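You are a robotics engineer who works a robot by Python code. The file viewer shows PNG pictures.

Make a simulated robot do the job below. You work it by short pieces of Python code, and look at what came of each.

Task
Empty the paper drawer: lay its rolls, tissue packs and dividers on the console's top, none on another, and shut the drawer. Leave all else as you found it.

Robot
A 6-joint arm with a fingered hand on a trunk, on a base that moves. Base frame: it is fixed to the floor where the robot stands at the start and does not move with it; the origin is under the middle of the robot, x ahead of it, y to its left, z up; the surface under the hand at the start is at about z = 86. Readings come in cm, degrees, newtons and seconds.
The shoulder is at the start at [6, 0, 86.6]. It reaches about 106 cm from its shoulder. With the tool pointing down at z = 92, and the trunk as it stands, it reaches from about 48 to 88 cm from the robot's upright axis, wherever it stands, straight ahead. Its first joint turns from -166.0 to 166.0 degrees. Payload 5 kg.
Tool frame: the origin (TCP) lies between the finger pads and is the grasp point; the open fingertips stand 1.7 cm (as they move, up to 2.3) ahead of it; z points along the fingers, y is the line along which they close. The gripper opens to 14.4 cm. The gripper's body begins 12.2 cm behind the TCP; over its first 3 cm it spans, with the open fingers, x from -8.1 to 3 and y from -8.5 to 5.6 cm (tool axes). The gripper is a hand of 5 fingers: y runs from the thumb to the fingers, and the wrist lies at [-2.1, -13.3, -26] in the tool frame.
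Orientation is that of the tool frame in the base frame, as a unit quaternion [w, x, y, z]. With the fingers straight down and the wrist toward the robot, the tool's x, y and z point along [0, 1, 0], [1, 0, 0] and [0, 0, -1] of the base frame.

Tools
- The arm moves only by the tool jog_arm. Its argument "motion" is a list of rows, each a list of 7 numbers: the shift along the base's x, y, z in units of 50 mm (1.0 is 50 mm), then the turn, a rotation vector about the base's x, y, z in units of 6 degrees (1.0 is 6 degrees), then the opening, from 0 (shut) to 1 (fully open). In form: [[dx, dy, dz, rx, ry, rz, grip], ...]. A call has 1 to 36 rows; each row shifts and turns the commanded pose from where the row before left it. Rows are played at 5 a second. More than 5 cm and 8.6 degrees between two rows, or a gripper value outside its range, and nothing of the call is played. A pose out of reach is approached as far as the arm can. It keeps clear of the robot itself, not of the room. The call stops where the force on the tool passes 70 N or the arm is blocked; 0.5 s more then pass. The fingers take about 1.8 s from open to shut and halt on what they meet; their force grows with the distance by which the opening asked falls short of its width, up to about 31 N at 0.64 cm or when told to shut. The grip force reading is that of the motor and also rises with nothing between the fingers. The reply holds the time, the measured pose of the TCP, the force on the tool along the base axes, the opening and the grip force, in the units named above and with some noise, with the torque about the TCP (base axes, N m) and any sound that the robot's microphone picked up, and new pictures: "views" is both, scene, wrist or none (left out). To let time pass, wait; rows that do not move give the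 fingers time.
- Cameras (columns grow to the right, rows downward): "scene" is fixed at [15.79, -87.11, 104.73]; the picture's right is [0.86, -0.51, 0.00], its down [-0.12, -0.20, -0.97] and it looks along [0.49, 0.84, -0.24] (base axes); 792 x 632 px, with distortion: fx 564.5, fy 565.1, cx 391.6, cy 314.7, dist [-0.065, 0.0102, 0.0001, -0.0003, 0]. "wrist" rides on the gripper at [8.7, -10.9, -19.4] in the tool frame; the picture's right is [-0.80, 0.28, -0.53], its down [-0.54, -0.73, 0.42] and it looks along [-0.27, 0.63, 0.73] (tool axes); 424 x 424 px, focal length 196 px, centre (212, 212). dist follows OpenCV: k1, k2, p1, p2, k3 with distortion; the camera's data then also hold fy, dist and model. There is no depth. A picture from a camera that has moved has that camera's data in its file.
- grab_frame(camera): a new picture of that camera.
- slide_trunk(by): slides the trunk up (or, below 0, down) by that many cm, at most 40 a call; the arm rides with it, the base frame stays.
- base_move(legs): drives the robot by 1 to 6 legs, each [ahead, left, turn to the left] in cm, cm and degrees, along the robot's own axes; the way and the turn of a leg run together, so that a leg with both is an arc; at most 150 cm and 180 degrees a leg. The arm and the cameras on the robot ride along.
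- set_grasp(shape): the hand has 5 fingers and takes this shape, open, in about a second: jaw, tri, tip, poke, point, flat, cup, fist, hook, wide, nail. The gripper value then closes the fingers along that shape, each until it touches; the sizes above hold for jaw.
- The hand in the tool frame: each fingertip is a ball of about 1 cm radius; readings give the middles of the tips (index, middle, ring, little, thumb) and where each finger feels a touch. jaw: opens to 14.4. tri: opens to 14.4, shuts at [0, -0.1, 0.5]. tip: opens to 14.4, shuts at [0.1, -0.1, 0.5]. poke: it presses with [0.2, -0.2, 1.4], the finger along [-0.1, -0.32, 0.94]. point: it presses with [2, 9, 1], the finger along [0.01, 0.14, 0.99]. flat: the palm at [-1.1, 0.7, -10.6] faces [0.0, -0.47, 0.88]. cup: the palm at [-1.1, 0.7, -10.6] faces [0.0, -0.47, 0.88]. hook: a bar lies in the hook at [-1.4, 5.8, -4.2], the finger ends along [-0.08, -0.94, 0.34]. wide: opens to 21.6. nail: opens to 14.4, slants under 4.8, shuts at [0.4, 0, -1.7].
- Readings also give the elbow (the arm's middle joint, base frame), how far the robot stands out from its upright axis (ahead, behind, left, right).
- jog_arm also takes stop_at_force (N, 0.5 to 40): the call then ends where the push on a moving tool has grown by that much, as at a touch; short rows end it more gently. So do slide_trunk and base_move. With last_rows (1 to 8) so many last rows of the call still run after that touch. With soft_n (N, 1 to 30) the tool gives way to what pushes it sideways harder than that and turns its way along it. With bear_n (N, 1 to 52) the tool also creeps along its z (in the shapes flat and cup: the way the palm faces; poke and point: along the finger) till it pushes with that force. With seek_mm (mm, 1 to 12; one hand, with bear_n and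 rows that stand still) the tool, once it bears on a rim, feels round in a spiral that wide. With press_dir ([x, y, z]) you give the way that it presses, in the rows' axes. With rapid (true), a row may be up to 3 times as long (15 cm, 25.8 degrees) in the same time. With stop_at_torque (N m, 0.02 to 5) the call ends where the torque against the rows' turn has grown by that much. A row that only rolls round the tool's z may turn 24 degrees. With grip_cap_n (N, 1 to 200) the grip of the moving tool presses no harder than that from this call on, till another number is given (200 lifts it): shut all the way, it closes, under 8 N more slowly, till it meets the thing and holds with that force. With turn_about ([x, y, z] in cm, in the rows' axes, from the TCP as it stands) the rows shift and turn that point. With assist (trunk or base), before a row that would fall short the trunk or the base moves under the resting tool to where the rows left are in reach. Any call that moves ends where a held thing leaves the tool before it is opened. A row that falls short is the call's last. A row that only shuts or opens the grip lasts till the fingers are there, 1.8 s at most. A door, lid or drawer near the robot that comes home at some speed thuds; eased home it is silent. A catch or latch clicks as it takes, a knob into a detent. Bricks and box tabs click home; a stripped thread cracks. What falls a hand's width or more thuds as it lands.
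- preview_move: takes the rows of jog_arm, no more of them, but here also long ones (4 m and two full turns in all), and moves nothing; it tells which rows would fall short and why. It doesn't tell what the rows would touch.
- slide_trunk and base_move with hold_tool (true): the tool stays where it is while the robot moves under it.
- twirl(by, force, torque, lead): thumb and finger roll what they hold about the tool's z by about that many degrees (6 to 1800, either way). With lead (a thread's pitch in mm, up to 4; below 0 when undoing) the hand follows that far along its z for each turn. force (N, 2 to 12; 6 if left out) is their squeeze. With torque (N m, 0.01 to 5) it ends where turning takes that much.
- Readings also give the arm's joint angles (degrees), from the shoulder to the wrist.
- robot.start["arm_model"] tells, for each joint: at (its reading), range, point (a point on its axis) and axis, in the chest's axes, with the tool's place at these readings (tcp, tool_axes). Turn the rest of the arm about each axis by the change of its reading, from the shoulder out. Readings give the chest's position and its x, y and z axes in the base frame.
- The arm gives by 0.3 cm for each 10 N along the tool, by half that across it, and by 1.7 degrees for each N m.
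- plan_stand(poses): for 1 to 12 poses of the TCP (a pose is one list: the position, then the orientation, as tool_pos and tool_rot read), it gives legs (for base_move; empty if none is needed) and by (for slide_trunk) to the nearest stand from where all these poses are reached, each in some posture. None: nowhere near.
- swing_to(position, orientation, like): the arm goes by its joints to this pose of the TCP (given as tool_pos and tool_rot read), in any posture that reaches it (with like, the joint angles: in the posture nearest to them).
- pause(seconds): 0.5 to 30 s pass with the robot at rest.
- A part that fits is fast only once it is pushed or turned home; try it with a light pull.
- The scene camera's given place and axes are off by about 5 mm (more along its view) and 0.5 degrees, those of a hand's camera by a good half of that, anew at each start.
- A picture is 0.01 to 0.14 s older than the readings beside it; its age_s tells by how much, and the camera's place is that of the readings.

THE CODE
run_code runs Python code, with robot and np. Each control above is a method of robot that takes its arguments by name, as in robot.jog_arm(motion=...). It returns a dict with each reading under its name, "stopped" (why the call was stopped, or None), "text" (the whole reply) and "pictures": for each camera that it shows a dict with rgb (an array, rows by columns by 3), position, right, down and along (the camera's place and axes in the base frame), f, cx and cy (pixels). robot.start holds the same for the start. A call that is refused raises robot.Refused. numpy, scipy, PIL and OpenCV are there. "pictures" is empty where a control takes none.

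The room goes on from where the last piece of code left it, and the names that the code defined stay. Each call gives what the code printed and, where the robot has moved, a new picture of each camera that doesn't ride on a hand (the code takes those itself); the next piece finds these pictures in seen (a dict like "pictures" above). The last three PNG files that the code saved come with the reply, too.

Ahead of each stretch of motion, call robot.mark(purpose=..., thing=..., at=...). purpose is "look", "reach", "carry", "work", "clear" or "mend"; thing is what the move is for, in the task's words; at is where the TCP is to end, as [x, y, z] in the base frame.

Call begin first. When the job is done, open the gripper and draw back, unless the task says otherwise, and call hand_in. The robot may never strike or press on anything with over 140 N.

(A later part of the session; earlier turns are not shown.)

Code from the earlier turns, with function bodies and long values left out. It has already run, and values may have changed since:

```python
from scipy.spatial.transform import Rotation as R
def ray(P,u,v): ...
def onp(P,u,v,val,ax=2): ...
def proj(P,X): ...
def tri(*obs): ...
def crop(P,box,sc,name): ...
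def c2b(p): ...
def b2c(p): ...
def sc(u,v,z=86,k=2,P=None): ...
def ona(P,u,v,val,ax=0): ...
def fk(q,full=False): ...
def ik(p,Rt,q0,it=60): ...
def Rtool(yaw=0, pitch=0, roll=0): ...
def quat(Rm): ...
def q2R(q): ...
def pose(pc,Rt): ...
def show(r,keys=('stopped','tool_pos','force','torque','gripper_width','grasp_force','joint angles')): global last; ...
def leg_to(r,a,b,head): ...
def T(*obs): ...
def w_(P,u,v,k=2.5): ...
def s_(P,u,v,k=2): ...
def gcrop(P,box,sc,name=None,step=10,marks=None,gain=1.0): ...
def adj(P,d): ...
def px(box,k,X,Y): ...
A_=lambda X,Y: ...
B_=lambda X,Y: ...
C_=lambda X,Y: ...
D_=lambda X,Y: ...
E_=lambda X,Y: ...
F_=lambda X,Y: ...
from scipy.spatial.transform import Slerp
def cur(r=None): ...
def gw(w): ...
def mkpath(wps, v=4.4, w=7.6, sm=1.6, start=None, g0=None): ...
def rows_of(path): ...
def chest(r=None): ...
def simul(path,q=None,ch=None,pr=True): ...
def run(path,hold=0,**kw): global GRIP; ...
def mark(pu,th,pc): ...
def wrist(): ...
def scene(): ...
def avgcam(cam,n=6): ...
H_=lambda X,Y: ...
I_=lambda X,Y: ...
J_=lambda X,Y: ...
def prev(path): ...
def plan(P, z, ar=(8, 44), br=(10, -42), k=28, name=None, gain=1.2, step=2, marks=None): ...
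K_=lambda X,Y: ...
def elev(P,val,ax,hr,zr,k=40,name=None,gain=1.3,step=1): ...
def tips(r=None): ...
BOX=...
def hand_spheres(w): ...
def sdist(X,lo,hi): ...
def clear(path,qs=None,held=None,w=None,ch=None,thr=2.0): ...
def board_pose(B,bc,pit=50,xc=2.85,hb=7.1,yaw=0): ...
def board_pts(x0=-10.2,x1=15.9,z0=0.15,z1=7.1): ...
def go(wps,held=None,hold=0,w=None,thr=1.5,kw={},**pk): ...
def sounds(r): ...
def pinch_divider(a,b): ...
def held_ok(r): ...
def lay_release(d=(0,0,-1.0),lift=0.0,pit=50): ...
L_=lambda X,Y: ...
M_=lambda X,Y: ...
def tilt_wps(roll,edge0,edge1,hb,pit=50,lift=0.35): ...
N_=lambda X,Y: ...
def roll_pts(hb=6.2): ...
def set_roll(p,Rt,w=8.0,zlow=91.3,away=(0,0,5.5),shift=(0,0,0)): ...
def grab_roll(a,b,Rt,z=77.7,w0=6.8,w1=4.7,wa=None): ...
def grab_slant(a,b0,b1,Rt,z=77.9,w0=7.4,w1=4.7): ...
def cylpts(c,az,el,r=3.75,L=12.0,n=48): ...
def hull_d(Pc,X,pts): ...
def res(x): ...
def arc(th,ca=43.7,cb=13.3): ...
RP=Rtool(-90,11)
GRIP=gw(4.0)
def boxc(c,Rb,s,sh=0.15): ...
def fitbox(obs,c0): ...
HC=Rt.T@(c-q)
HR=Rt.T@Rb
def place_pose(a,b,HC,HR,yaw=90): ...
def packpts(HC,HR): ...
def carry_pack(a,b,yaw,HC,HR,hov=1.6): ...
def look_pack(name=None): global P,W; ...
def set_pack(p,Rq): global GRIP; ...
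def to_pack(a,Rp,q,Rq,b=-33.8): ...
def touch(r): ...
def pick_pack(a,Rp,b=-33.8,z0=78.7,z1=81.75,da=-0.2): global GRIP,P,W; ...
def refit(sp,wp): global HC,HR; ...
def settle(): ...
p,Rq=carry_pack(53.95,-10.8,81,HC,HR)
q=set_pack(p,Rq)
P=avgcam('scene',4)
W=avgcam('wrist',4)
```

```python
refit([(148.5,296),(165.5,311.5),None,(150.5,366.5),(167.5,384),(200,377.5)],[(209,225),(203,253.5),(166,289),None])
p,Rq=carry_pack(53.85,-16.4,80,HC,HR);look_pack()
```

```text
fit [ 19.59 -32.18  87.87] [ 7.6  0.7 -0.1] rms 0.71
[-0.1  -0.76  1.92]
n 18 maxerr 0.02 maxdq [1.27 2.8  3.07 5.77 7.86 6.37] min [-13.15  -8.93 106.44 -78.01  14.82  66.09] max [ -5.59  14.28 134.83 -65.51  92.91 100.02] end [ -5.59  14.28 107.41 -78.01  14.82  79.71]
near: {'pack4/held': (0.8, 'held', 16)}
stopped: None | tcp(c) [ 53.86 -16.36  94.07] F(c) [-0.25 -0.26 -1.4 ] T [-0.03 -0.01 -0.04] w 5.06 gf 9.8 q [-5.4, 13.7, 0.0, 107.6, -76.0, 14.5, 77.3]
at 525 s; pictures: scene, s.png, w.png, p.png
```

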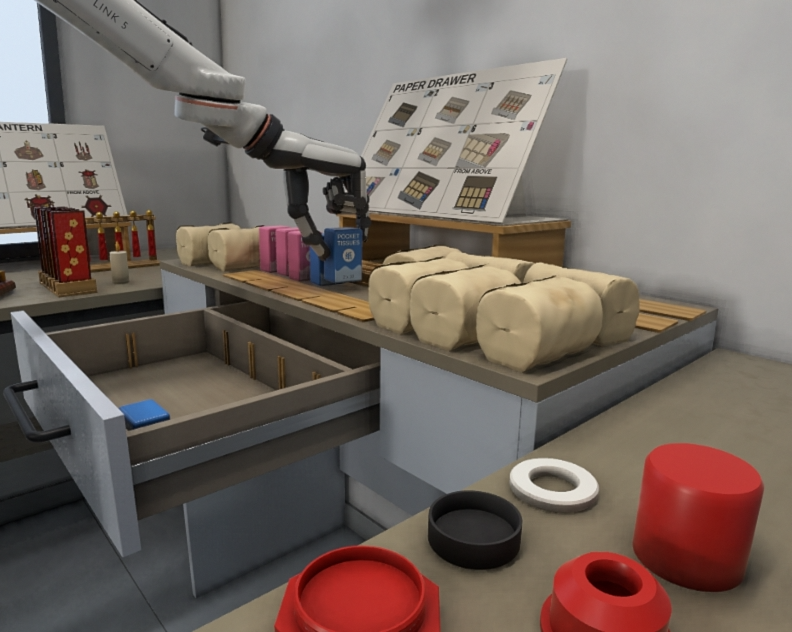

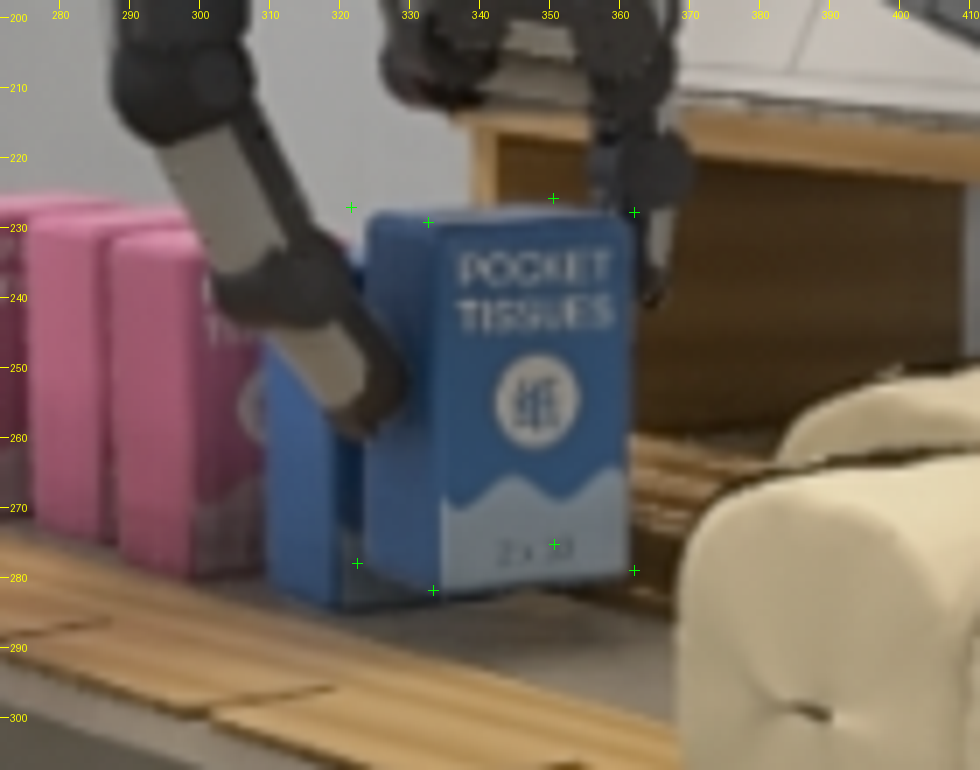

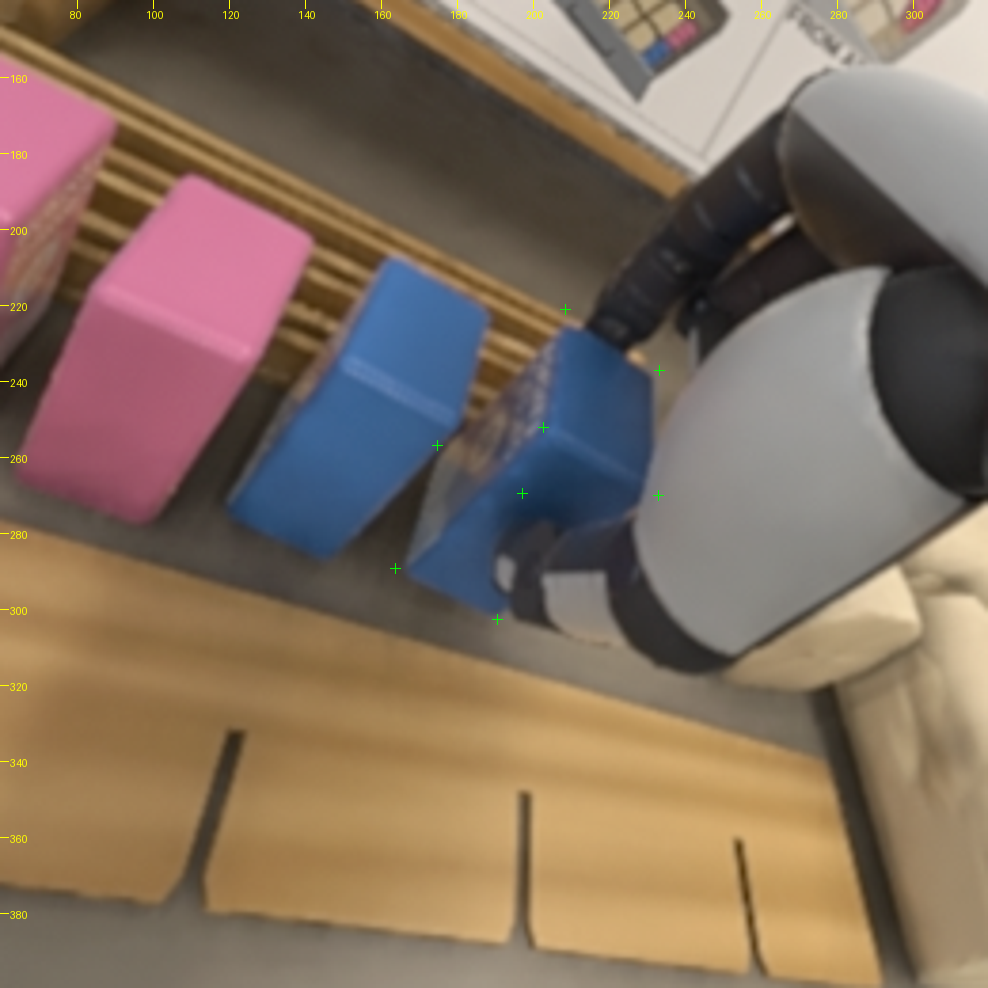

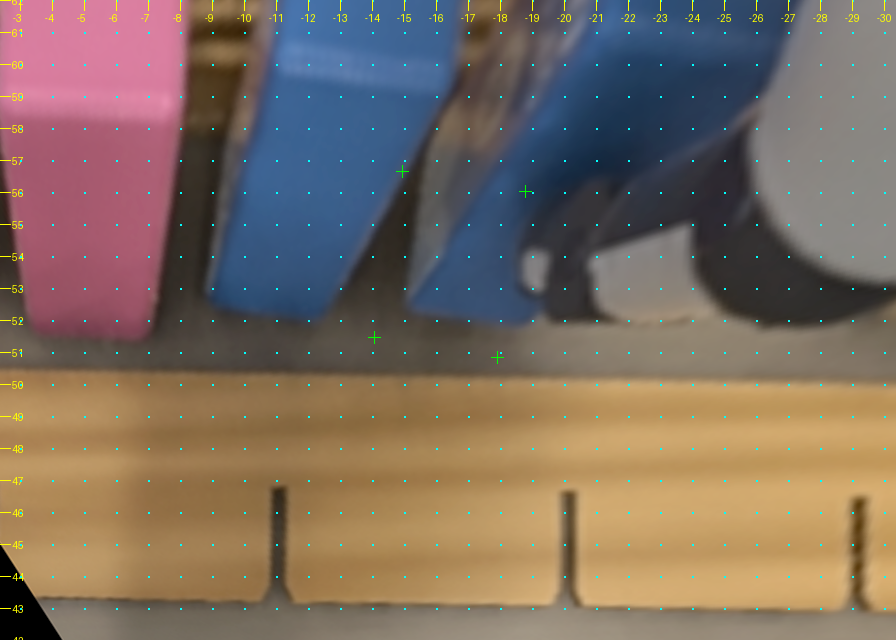

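```python
RP3=Rtool(-90,11,-15);print(RP3)
assert RP3[0,2]<0
def set_pack(p,Rq):
    global GRIP
    r=run(mkpath([(p+[0,0,0.08],Rq,None,0.3)],sm=0.3),stop_at_force=2.5)
    q,_=cur();mark('clear','tissue pack',q+np.array([-1.5,0,6]))
    r=robot.jog_arm(motion=[[0,0,0,0,0,0,gw(7.8)]]);GRIP=gw(7.8);show(r)
    return cur()[0]
q=set_pack(p,Rq);BOX['pack5']=([51,-18.8,86],[57,-14,94.45])
a=15.3;b=-33.8;mark('reach','tissue pack',[a,b,78.7])
mid=Slerp([0,1],R.from_matrix([Rq,RP3]))(0.5).as_matrix()
r=go([(q+[0,0,3.0],Rq,None,1.5),(q+[-2,0,6],Rq,gw(8.2),3),([31,-26,96],mid,None),([a+1,b+0.5,89],RP3,None),([a,b,84.5],RP3,None,2)],sm=2,w=8.2)
P=avgcam('scene',4);W=avgcam('wrist',4)
gcrop(P,(60,190,400,460),3.0,'s.png',gain=1.2)
plan(W,80.95,ar=(6,28),br=(-24,-42),k=34,name='p.png',step=1);print(tips());t=settle()
```

```text
[[ 0.97  0.   -0.26]
 [-0.05 -0.98 -0.18]
 [-0.25  0.19 -0.95]]
stopped: None | tcp(c) [ 53.99 -16.34  92.53] F(c) [0.22 0.06 0.4 ] T [-0.05 -0.   -0.05] w 5.0 gf 10.1 q [-5.4, 15.0, 0.0, 108.5, -86.6, 14.2, 88.9]
stopped: None | tcp(c) [ 54.02 -16.45  92.37] F(c) [-0.5  -1.02 -0.2 ] T [-0.03  0.01  0.02] w 7.7 gf 0.1 q [-5.5, 15.0, 0.0, 108.6, -87.2, 14.3, 89.4]
n 19 maxerr 0.01 maxdq [1.97 4.03 3.98 8.1  9.06 8.77] min [-13.48  -7.83 107.17 -85.92  14.41  64.77] max [ -5.45  15.18 134.05 -64.5   94.09  92.97] end [ -6.45   2.24 134.05 -73.5   88.85  92.97]
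near: {'pack5': (0.6, 'h7', 0), 'front': (1.2, 'h22', 19)}
stopped: None | tcp(c) [ 15.07 -33.86  84.54] F(c) [-0.31 -0.55  0.2 ] T [-0.01 -0.01 -0.03] w 8.11 gf 0.2 q [-6.7, 2.5, 0.0, 134.1, -74.0, 89.5, 93.1]
[[ 14.86 -39.06  84.97]
 [ 15.69 -31.95  91.13]
 [ 13.76 -31.12  92.66]
 [ 12.57 -30.69  93.88]
 [ 15.05 -28.84  83.08]]
settled [ 15.06 -33.83  84.33] last [ 15.07 -33.86  84.54]
at 532 s; pictures: scene, s.png, p.png
```

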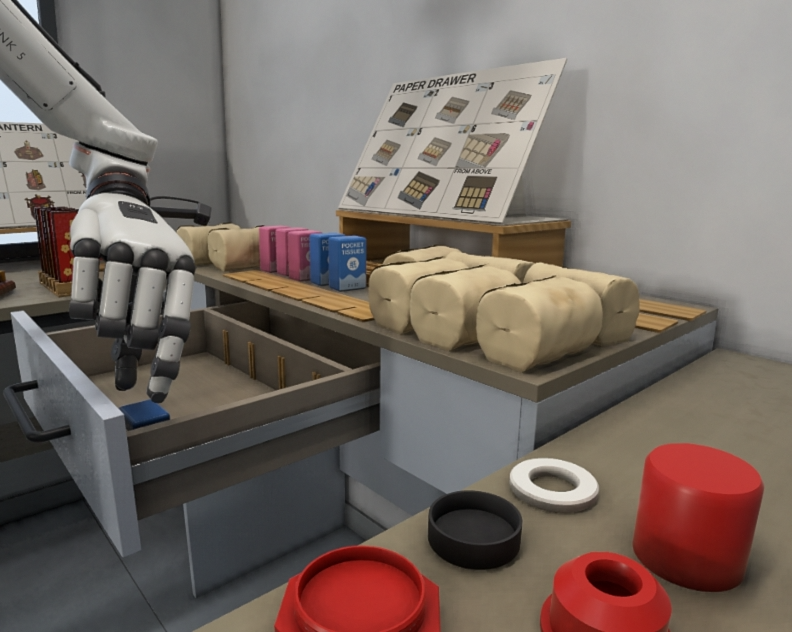

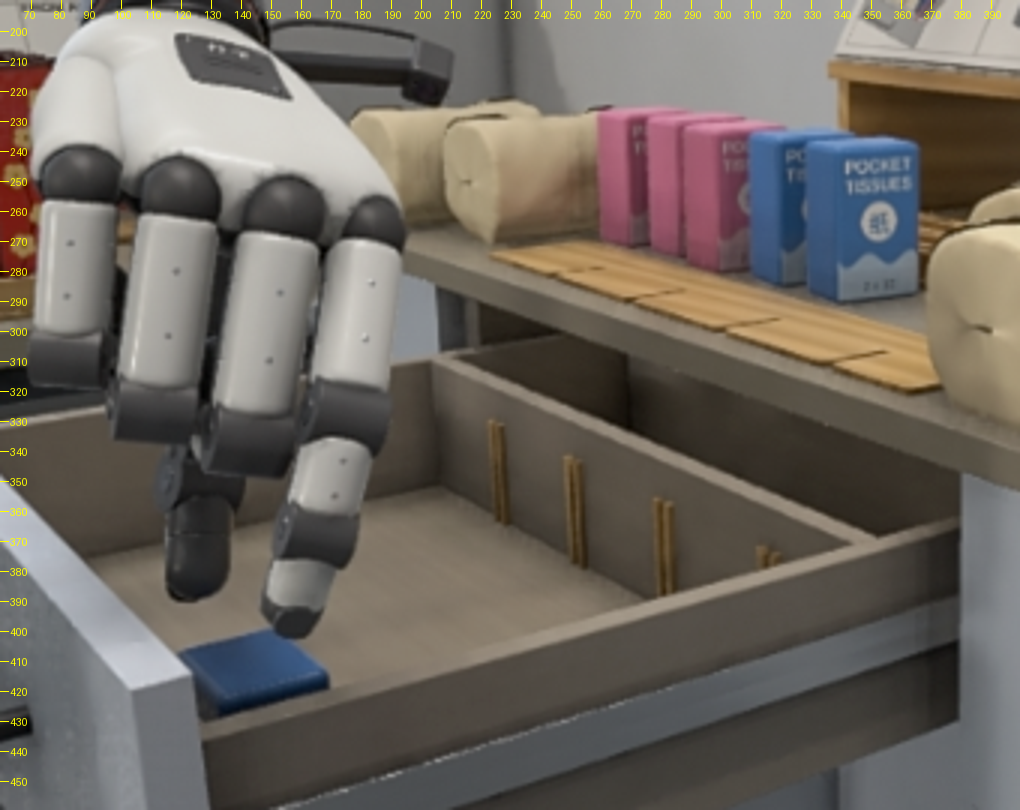

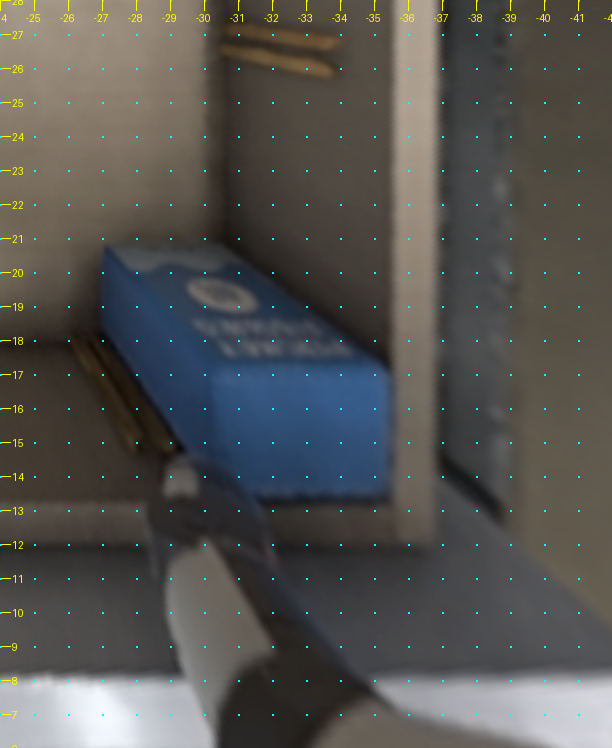

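```python
hs={nm:ona(P,uv[0],uv[1],-37.5,1) for nm,uv in (('little',(80,319)),('ring',(108,336)),('middle',(130,346)))};print(hs)
assert hs['ring'][2]-5.7>84.6 and hs['middle'][0]>12.2
last['tool_pos']=list(t)
r=pick_pack(15.5,RP3,b=-33.7,z0=78.7,z1=81.8,da=1.0)
```

```text
{'little': array([  9.65, -37.5 ,  92.57]), 'ring': array([ 11.75, -37.5 ,  90.67]), 'middle': array([ 13.53, -37.5 ,  89.39])}
stopped: None | tcp(c) [ 15.59 -33.68  78.95] F(c) [-0.26  0.76 -1.2 ] T [-0.   -0.01  0.03] w 8.11 gf 0.0 q [-6.5, 10.2, 0.0, 135.0, -72.7, 81.2, 103.1]
stopped: None | tcp(c) [ 15.64 -33.7   78.9 ] F(c) [-0.14 -2.82 -0.2 ] T [0.04 0.   0.  ] w 5.9 gf 7.8 q [-6.4, 10.2, 0.0, 134.9, -72.6, 81.0, 103.1]
[[ 15.44 -37.79  79.04]
 [ 15.62 -29.73  77.74]] ['touch: [[0.01, 3.3, 0.37], -, -, -, [0.07, -3.22, 0.57]]']
stopped: None | tcp(c) [ 15.57 -33.74  81.74] F(c) [-1.34  5.15 -0.2 ] T [ 0.08  0.   -0.02] w 5.34 gf 8.0 q [-6.3, 6.1, 0.0, 134.5, -73.1, 84.9, 97.6]
[[ 15.58 -36.82  81.88]
 [ 15.49 -29.74  80.52]] ['touch: [[0.01, 2.33, 0.17], -, -, -, [0.03, -3.37, 0.59]]']
stopped: None | tcp(c) [ 16.53 -32.72  90.03] F(c) [-0.04 -0.2  -0.3 ] T [0.02 0.03 0.02] w 5.04 gf 10.3 q [-7.9, -1.7, 0.0, 129.0, -75.2, 97.9, 83.2]
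[[ 16.55 -35.98  90.19]
 [ 16.39 -28.97  88.89]] ['touch: [[-0.02, 2.55, 0.3], -, -, -, [0.07, -3.1, 0.71]]']
at 546 s; pictures: scene, s.png, w.png
```

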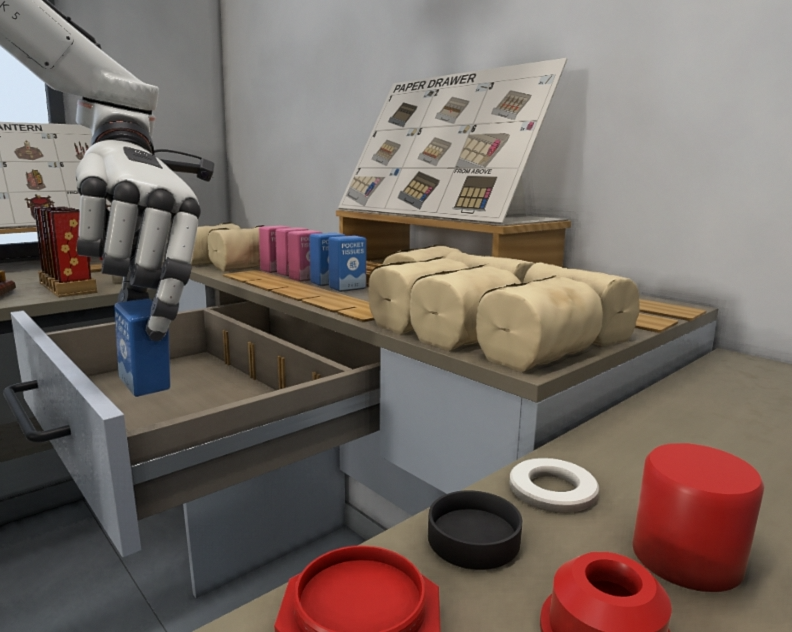

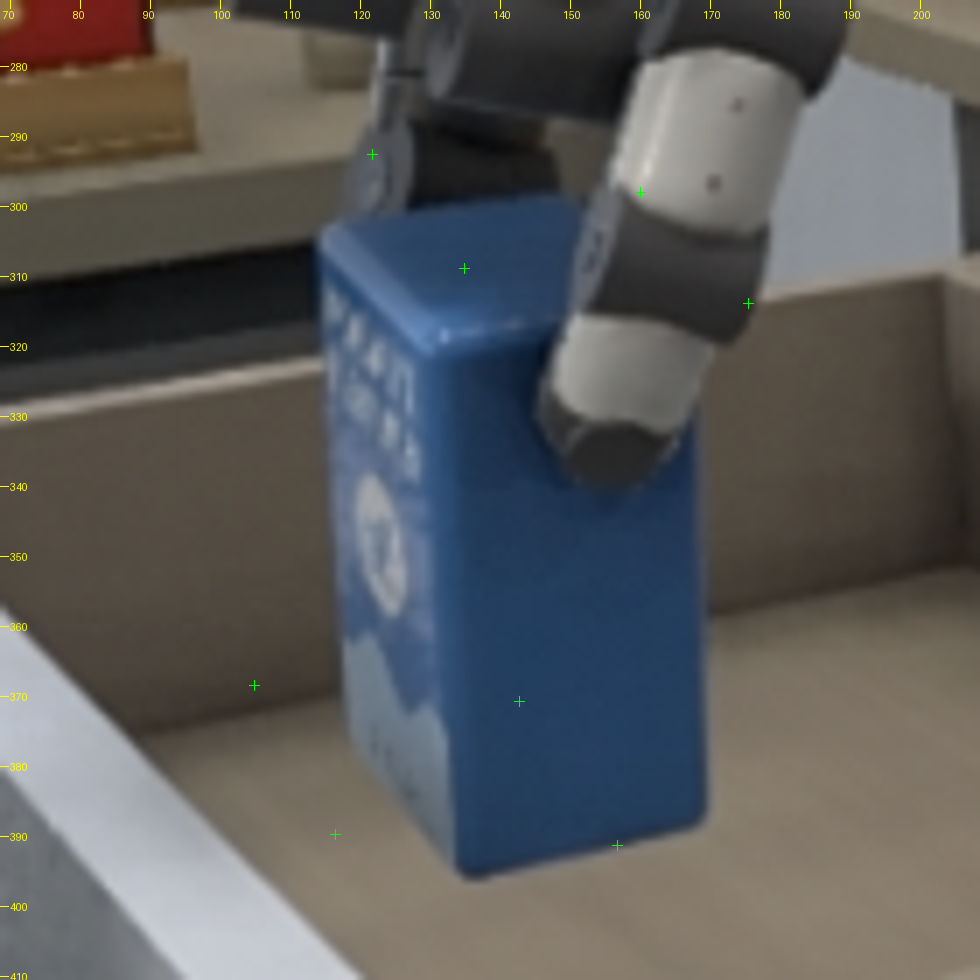

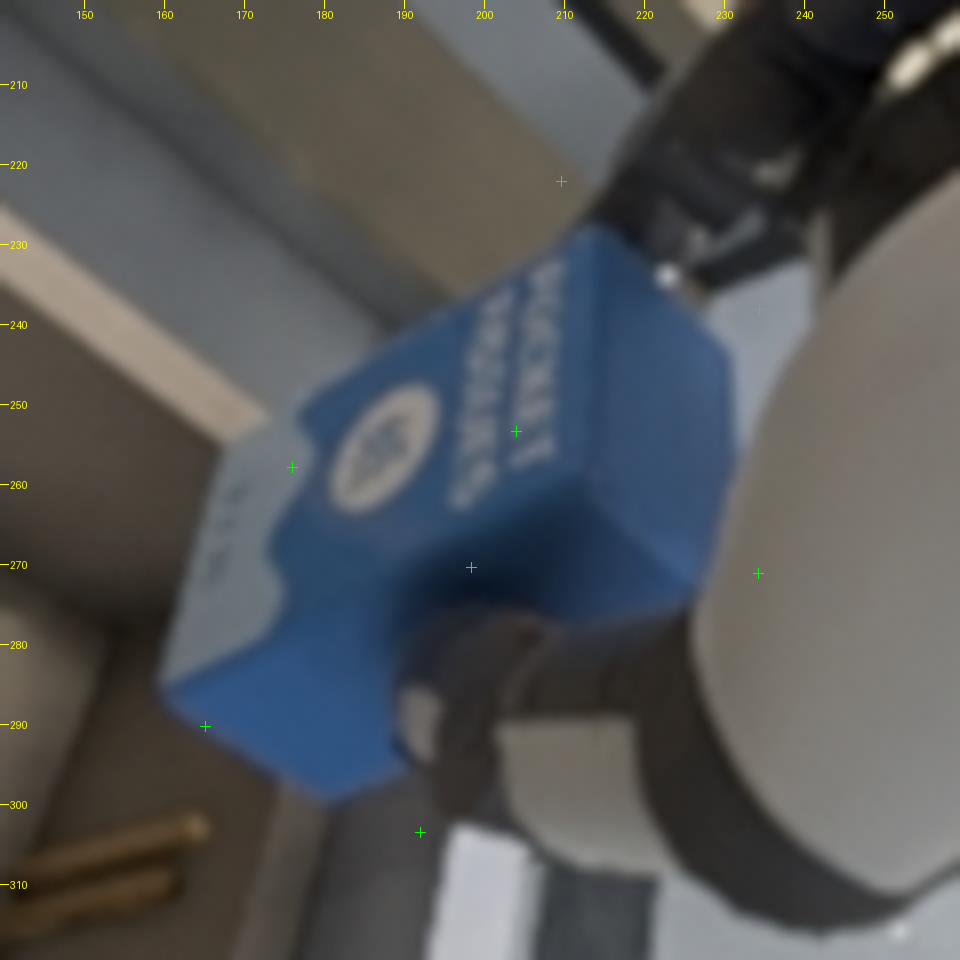

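```python
refit([(115,303.5),(131,320),(149,298.5),(119,377),(135,395.5),(169,388)],[(213.5,228),(212.5,258),(160,286),(181,299.5)])
p,Rq=carry_pack(53.85,-22.0,83,HC,HR);look_pack()
```

```text
fit [ 16.18 -32.35  87.61] [8.2 0.4 0.2] rms 0.77
[ 0.27 -0.82  2.32]
n 18 maxerr 0.01 maxdq [1.27 1.66 3.17 3.62 8.39 4.23] min [-13.05  -2.96 104.84 -87.43  26.84  61.75] max [ -6.19  15.32 128.93 -75.22 106.34  83.29] end [ -6.19  15.32 105.88 -87.43  26.84  71.88]
near: {'roll5/held': (0.1, 'held', 13), 'pack5/held': (0.9, 'held', 16)}
stopped: None | tcp(c) [ 53.8  -21.49  94.17] F(c) [-0.07 -0.9  -0.3 ] T [-0.02 -0.01 -0.03] w 5.0 gf 10.4 q [-6.2, 15.1, 0.0, 106.0, -86.5, 26.9, 70.9]
at 550 s; pictures: scene, s.png, w.png, p.png
```

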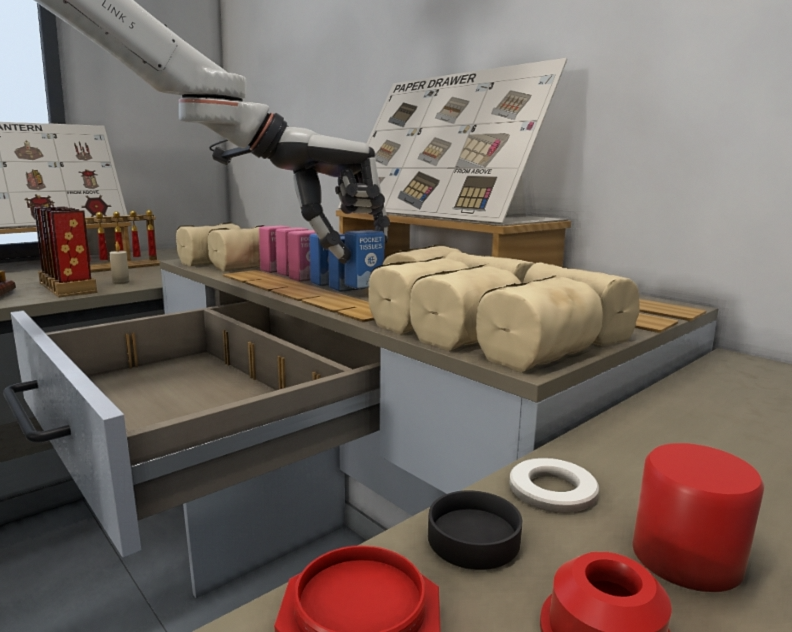

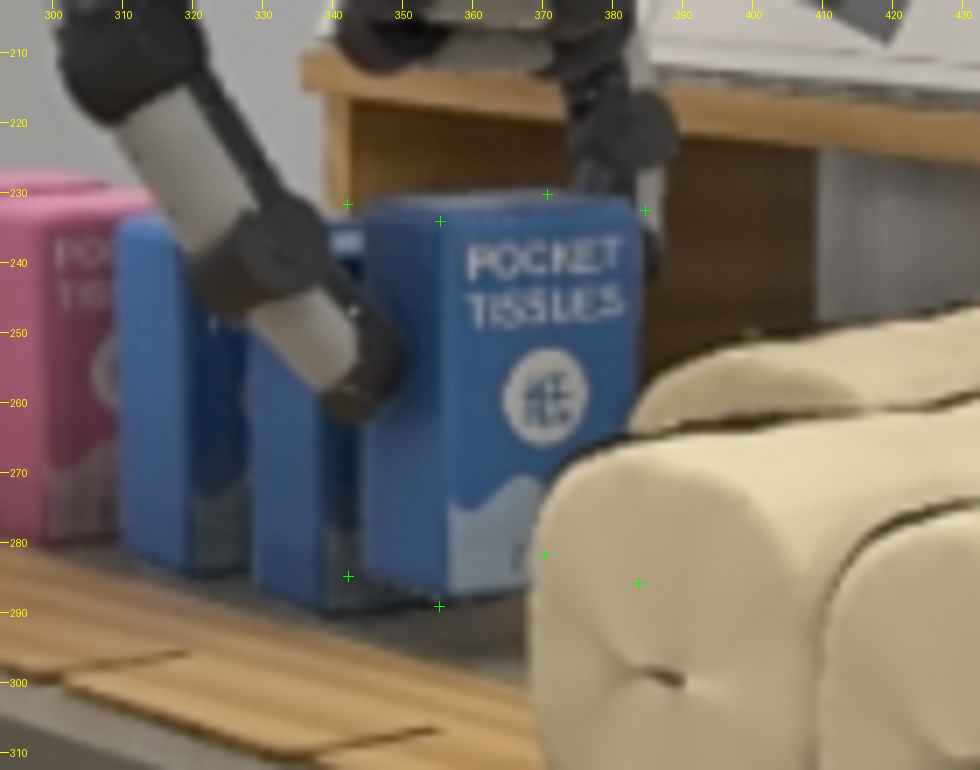

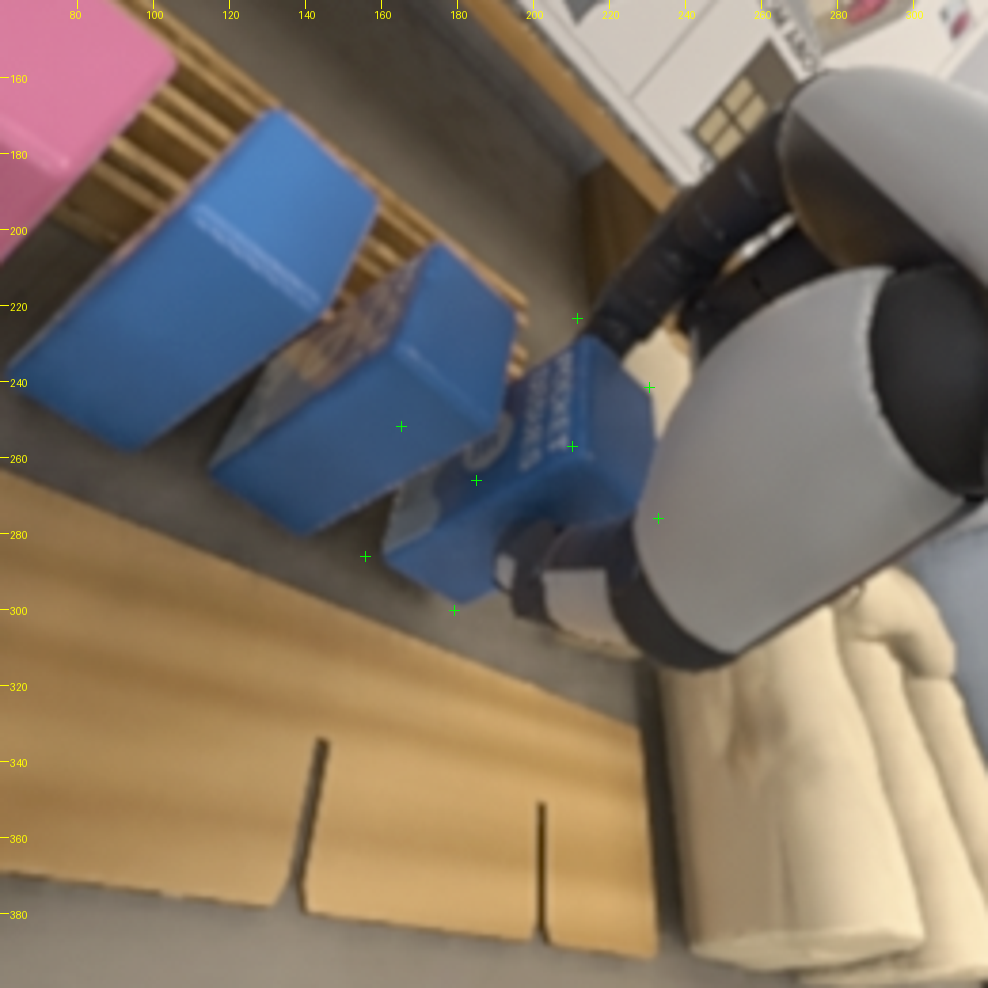

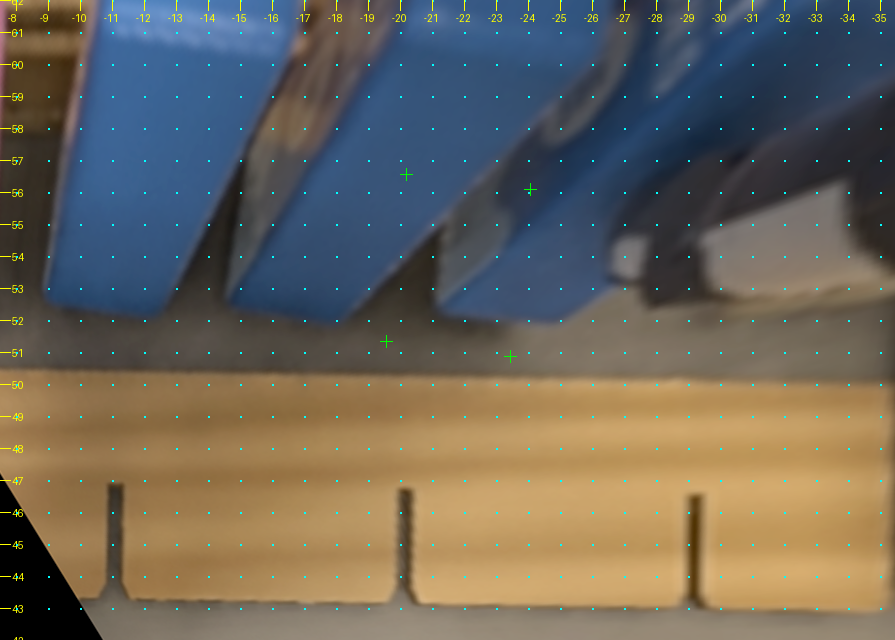

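```python
q=set_pack(p,Rq);BOX['pack6']=([51,-24.5,86],[57,-19.5,94.45])
r=go([(q+[0,0,3.0],Rq,None,1.5),(q+[-3,0,6.5],Rq,None,3)],sm=1,w=7.8)
P=avgcam('scene',4);W=avgcam('wrist',4)
gcrop(P,(150,190,420,340),3.8,'s.png',gain=1.2);gcrop(W,(0,0,424,424),2.4,'w.png',step=20,gain=1.3)
q0,R0c=cur()
for bb,r0 in ((-12,8),(-10,10),(-14,6)):
    RS0=Rtool(-90,11,r0);RS1=Rtool(-90,11,22)
    mid=Slerp([0,1],R.from_matrix([R0c,RS0]))(0.75).as_matrix()
    wps=[([32,-17,98],mid,gw(4)),([12,bb,93],RS0,gw(2)),([7.3,bb,89],RS0,None,3),([7.3,bb,82.3],RS0,None,2),([9.5,bb,82.3],RS0,None,1),([38,bb,82.3],RS1,None),([40.4,bb,82.3],RS1,None)]
    pth=mkpath(wps,sm=2);qs,es=simul(pth);clear(pth,qs,thr=3);print(prev(pth)[:300])
```

```text
stopped: None | tcp(c) [ 53.87 -21.8   92.94] F(c) [ 0.2  -0.04 -0.2 ] T [-0.02  0.01  0.02] w 5.0 gf 9.9 q [-5.9, 16.0, 0.0, 107.1, -92.6, 26.2, 77.7]
stopped: None | tcp(c) [ 53.87 -21.8   92.97] F(c) [-0.32  0.47 -0.3 ] T [-0.01 -0.03 -0.01] w 7.78 gf 0.1 q [-5.9, 16.0, 0.0, 107.1, -92.6, 26.2, 77.6]
n 5 maxerr 0.02 maxdq [0.21 3.71 1.71 4.59 0.9  5.17] min [ -6.47   7.45 105.63 -92.63  26.48  58.28] max [ -6.09  16.05 108.11 -75.88  28.86  77.67] end [ -6.47   7.45 108.11 -75.88  28.86  58.28]
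near: {'roll5': (0.5, 'h22', 0), 'pack6': (0.3, 'h19', 0)}
stopped: None | tcp(c) [ 51.03 -21.76  99.45] F(c) [ 0.26 -0.25  0.1 ] T [-0.04 -0.    0.03] w 7.77 gf 0.1 q [-6.3, 7.3, 0.0, 108.1, -75.0, 28.4, 57.6]
n 30 maxerr 0.02 maxdq [4.46 3.99 5.46 3.49 8.55 5.62] min [-55.35 -10.37 107.12 -84.98  28.31  58.16] max [ -6.29  27.32 142.63 -60.82 112.11 136.79] end [-29.51  27.32 107.12 -80.54  81.84 135.03]
near: {'front': (-1.8, 'h22', 23), 'fwall': (-0.0, 'h7', 22), 'part': (-0.3, 'h7', 29), 'top': (-1.0, 'h16', 30), 'crossflat': (1.5, 'h15', 30)}
every row is in reach
n 30 maxerr 0.02 maxdq [4.94 3.98 5.61 3.65 8.4  5.96] min [-58.58  -8.41 105.04 -85.44  28.31  58.16] max [ -6.29  28.6  140.79 -60.48 112.66 138.36] end [-31.4   28.6  105.04 -80.    83.82 134.38]
near: {'front': (-1.8, 'h22', 23), 'fwall': (-0.0, 'h19', 23), 'part': (-0.3, 'h7', 29), 'top': (-1.0, 'h16', 30), 'crossflat': (1.5, 'h15', 30)}
every row is in reach
n 30 maxerr 0.02 maxdq [3.87 4.   5.31 3.34 8.71 5.3 ] min [-51.87 -12.17 107.93 -84.56  28.31  58.16] max [ -6.29  26.13 144.28 -61.32 111.47 136.88] end [-27.55  26.13 109.04 -81.15  79.87 135.61]
near: {'front': (-1.7, 'h22', 23), 'fwall': (-0.1, 'h7', 22), 'part': (-0.3, 'h7', 29), 'top': (-1.0, 'h16', 30), 'crossflat': (1.5, 'h15', 30)}
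every row is in reach
at 555 s; pictures: scene, s.png, w.png
```

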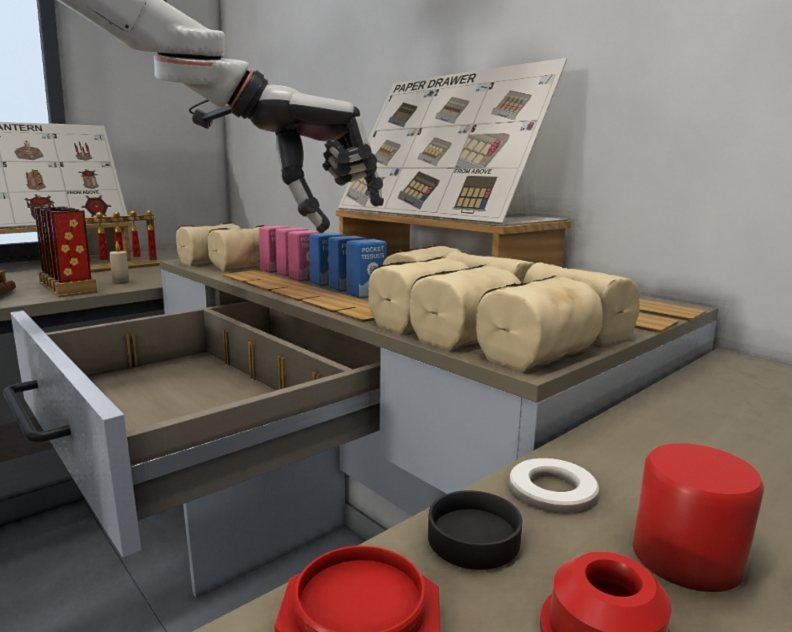

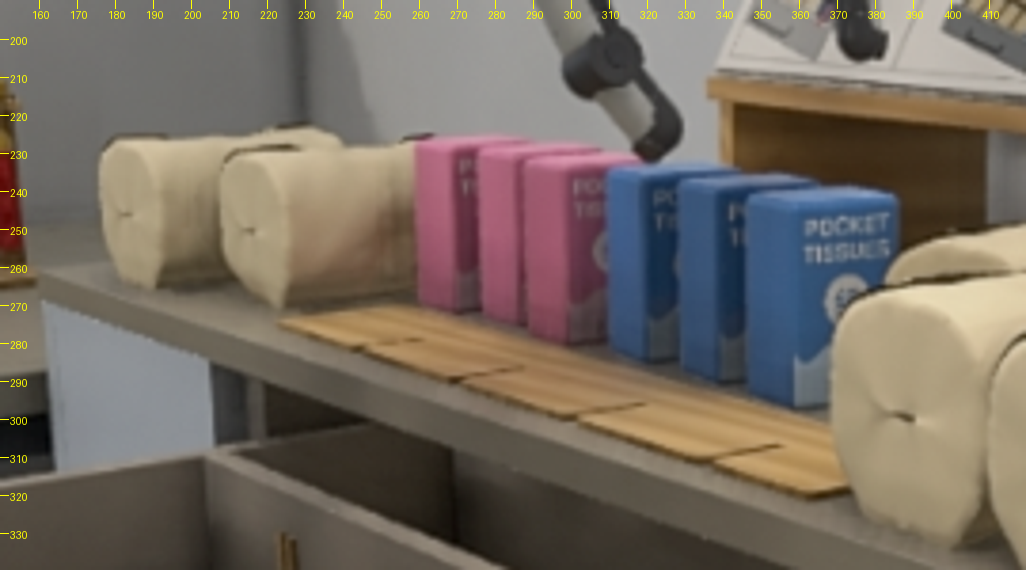

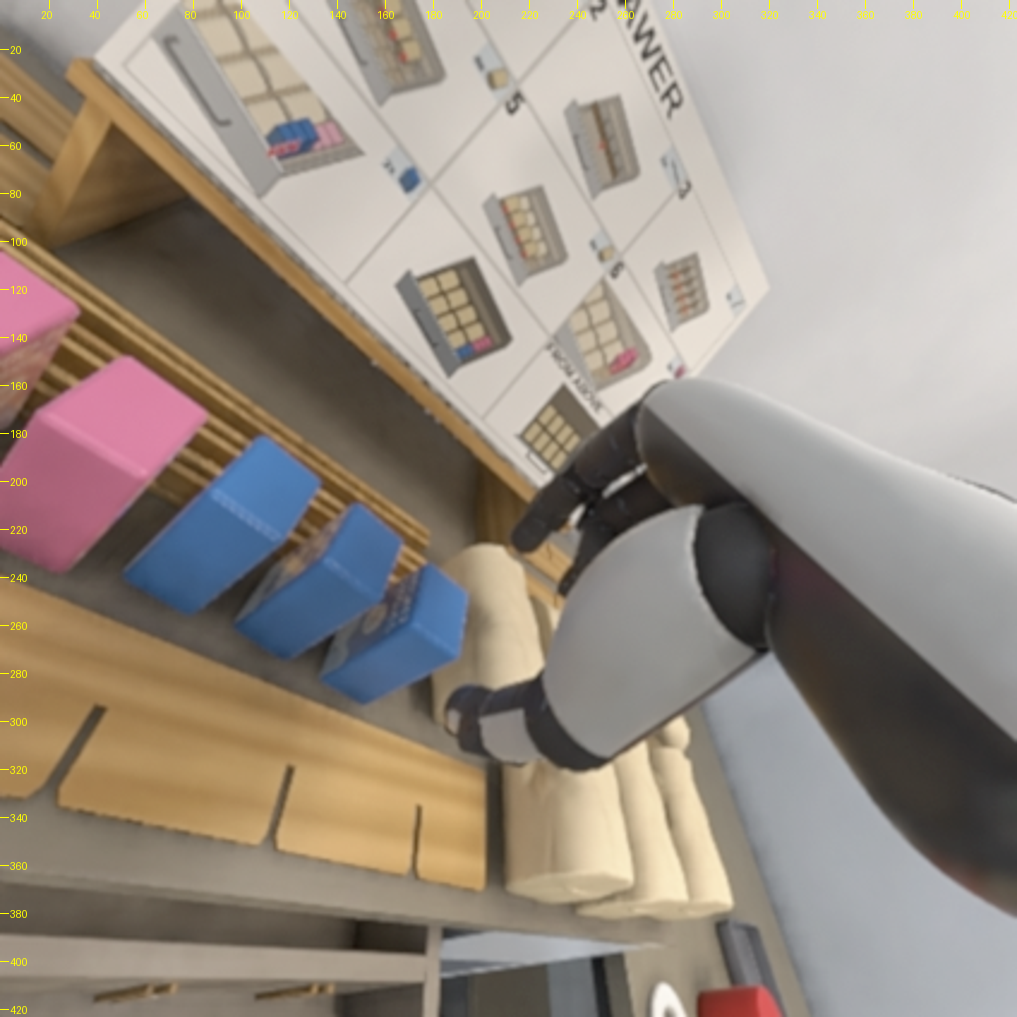

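```python
bb=-12;RS0=Rtool(-90,11,8);RS1=Rtool(-90,11,22)
mark('reach','drawer',[7.6,bb,82.2])
q0,R0c=cur();mid=Slerp([0,1],R.from_matrix([R0c,RS0]))(0.6).as_matrix()
r=go([([33,-18,98.5],mid,gw(5)),([13,bb,93],RS0,gw(2.0)),([7.4,bb,89],RS0,None,3),([7.4,bb,82.2],RS0,None,2)],sm=2)
P=avgcam('scene',4);W=avgcam('wrist',4)
gcrop(P,(0,190,400,520),2.6,'s.png',gain=1.3);gcrop(W,(0,0,424,424),2.4,'w.png',step=20,gain=1.4);print(tips())
```

```text
n 19 maxerr 0.01 maxdq [4.26 2.74 3.38 3.64 8.91 5.87] min [-55.2  -10.08 107.93 -85.12  28.31  58.16] max [ -6.29   7.61 143.03 -60.27 111.59 136.16] end [-55.2   -1.35 143.03 -60.27  95.32 136.16]
near: {'front': (0.6, 'h16', 19)}
stopped: None | tcp(c) [  7.38 -12.03  82.4 ] F(c) [-0.53 -0.61  0.  ] T [-0.02  0.02  0.  ] w 1.96 gf 0.1 q [-54.9, -1.7, 0.0, 143.1, -60.3, 95.5, 135.6]
[[  7.61 -14.23  82.17]
 [  5.25 -10.34  88.62]
 [  2.83  -9.61  89.48]
 [  1.11  -9.28  90.02]
 [  7.46 -10.01  81.59]]
at 560 s; pictures: scene, s.png, w.png
```

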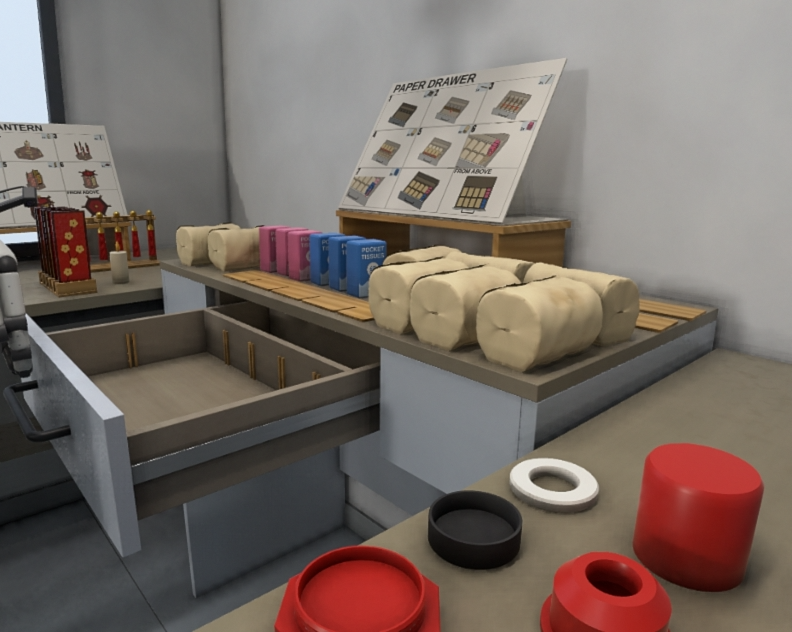

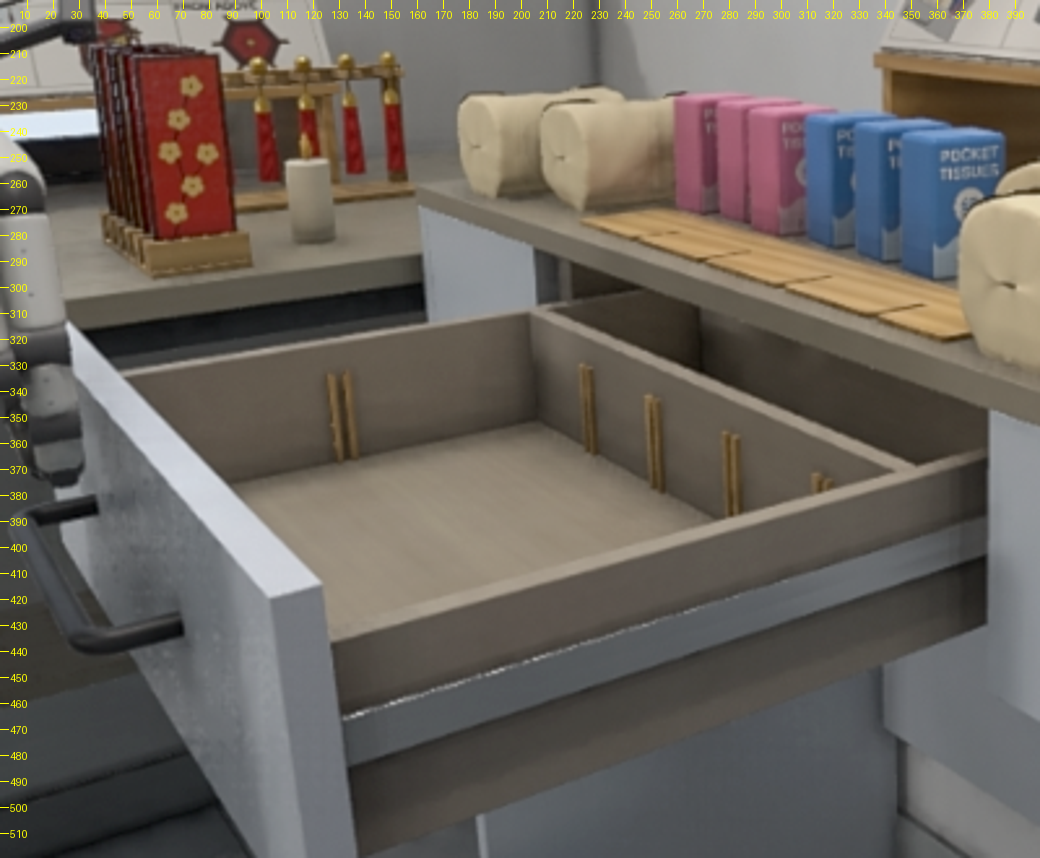

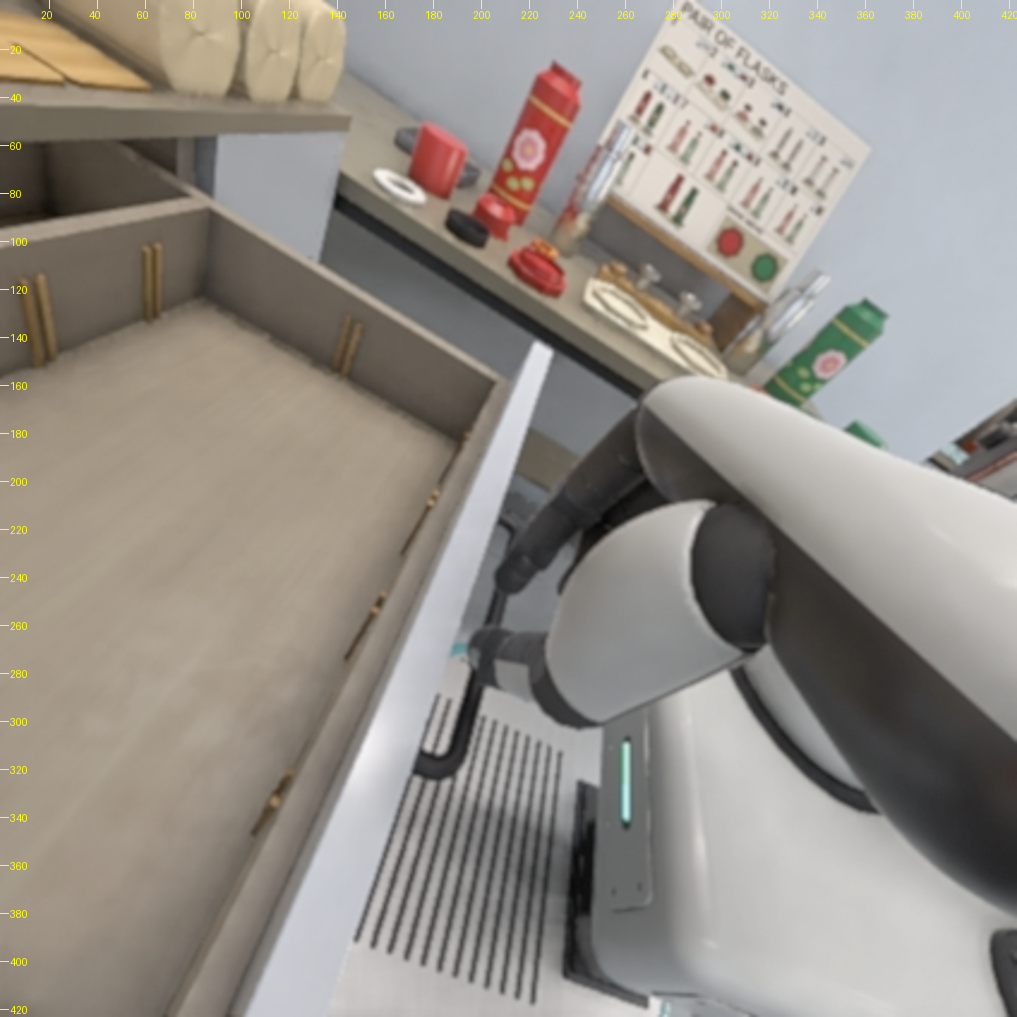

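```python
mark('work','drawer',[40.2,bb,82.2])
def RS(a): return Rtool(-90,11,8+14*np.clip((a-9)/26,0,1))
wps=[([a_,bb,82.2],RS(a_),None,v_) for a_,v_ in ((9.8,0.5),(12,1.0),(33,1.6),(35.5,1.0),(37,0.55))]
pth=mkpath(wps,sm=1.5);print(len(pth),prev(pth))
r=run(pth);sounds(r);print(touch(r))
r=run(mkpath([([41.0,bb,82.2],RS(41),None,0.3)],sm=0.3),stop_at_force=8);print(r['text'])
P=avgcam('scene',4);W=avgcam('wrist',4)
gcrop(P,(140,190,560,480),2.6,'s.png',gain=1.3);gcrop(W,(0,0,424,424),2.4,'w.png',step=20,gain=1.2);print(tips())
```

```text
28 every row is in reach
stopped: None | tcp(c) [ 36.97 -12.08  82.03] F(c) [-5.05  1.29 -1.  ] T [ 0.02  0.01 -0.04] w 1.9 gf 1.1 q [-31.3, 23.8, 0.0, 113.2, -79.9, 81.4, 137.8]
['touch: [[0.8, 1.6, 1.12], -, -, -, [0.89, -1.77, 0.67]]']
stopped: stopped in row 14: the force on the tool changed by as much as was asked; the commanded pose now lies on the row's line, as far along as the tool got | tcp(c) [ 40.32 -12.02  82.04] F(c) [-2.23 -0.99 -0.1 ] T [ 0.02 -0.01  0.04] w 2.01 gf 0.0 q [-29.4, 27.3, 0.0, 107.4, -80.2, 81.8, 135.0]
clock: 568.6
tool_pos: [41.87, -4.11, 82.04]
tool_rot: [0.076, 0.972, 0.11, 0.195]
force: [-2.0, -1.4, -0.1]
torque: [0.02, -0.01, 0.04]
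gripper_width: 2.01
grasp_force: 0.0
shape: tip
fingertips: [[0.07, 2.01, 0.57], [-1.19, -0.48, -6.69], [-3.43, -0.95, -7.92], [-5.19, -1.18, -8.81], [-0.1, -2.11, 0.37]]
touch: [[0.85, 1.96, 0.92], -, -, -, [0.98, -2.1, 0.8]]
joint angles: [-29.4, 27.3, 0.0, 107.4, -80.2, 81.8, 135.0]
elbow: [2.77, -10.04, 128.8]
joints allow a turn about the tool's z of: [90.0, -100.0]
trunk travel left (down, up): [-39.9, 19.1]
robot x, y, heading: [-18.41, -23.88, 11.2]
stands out: [64.8, 31.9, 31.9, 31.9]
chest position: [-18.04, -23.82, 98.97]
chest axes: [[0.9815, 0.1917, -0.0008], [-0.1917, 0.9815, -0.001], [0.0006, 0.0012, 1.0]]
heard: click
stopped in row 14: the force on the tool changed by as much as was asked; the commanded pose now lies on the row's line, as far along as the tool got
[[ 40.58 -14.09  81.93]
 [ 36.75 -10.44  87.62]
 [ 34.21  -9.91  87.84]
 [ 32.25  -9.64  87.97]
 [ 40.37 -10.03  81.26]]
at 569 s; pictures: scene, s.png, w.png
```

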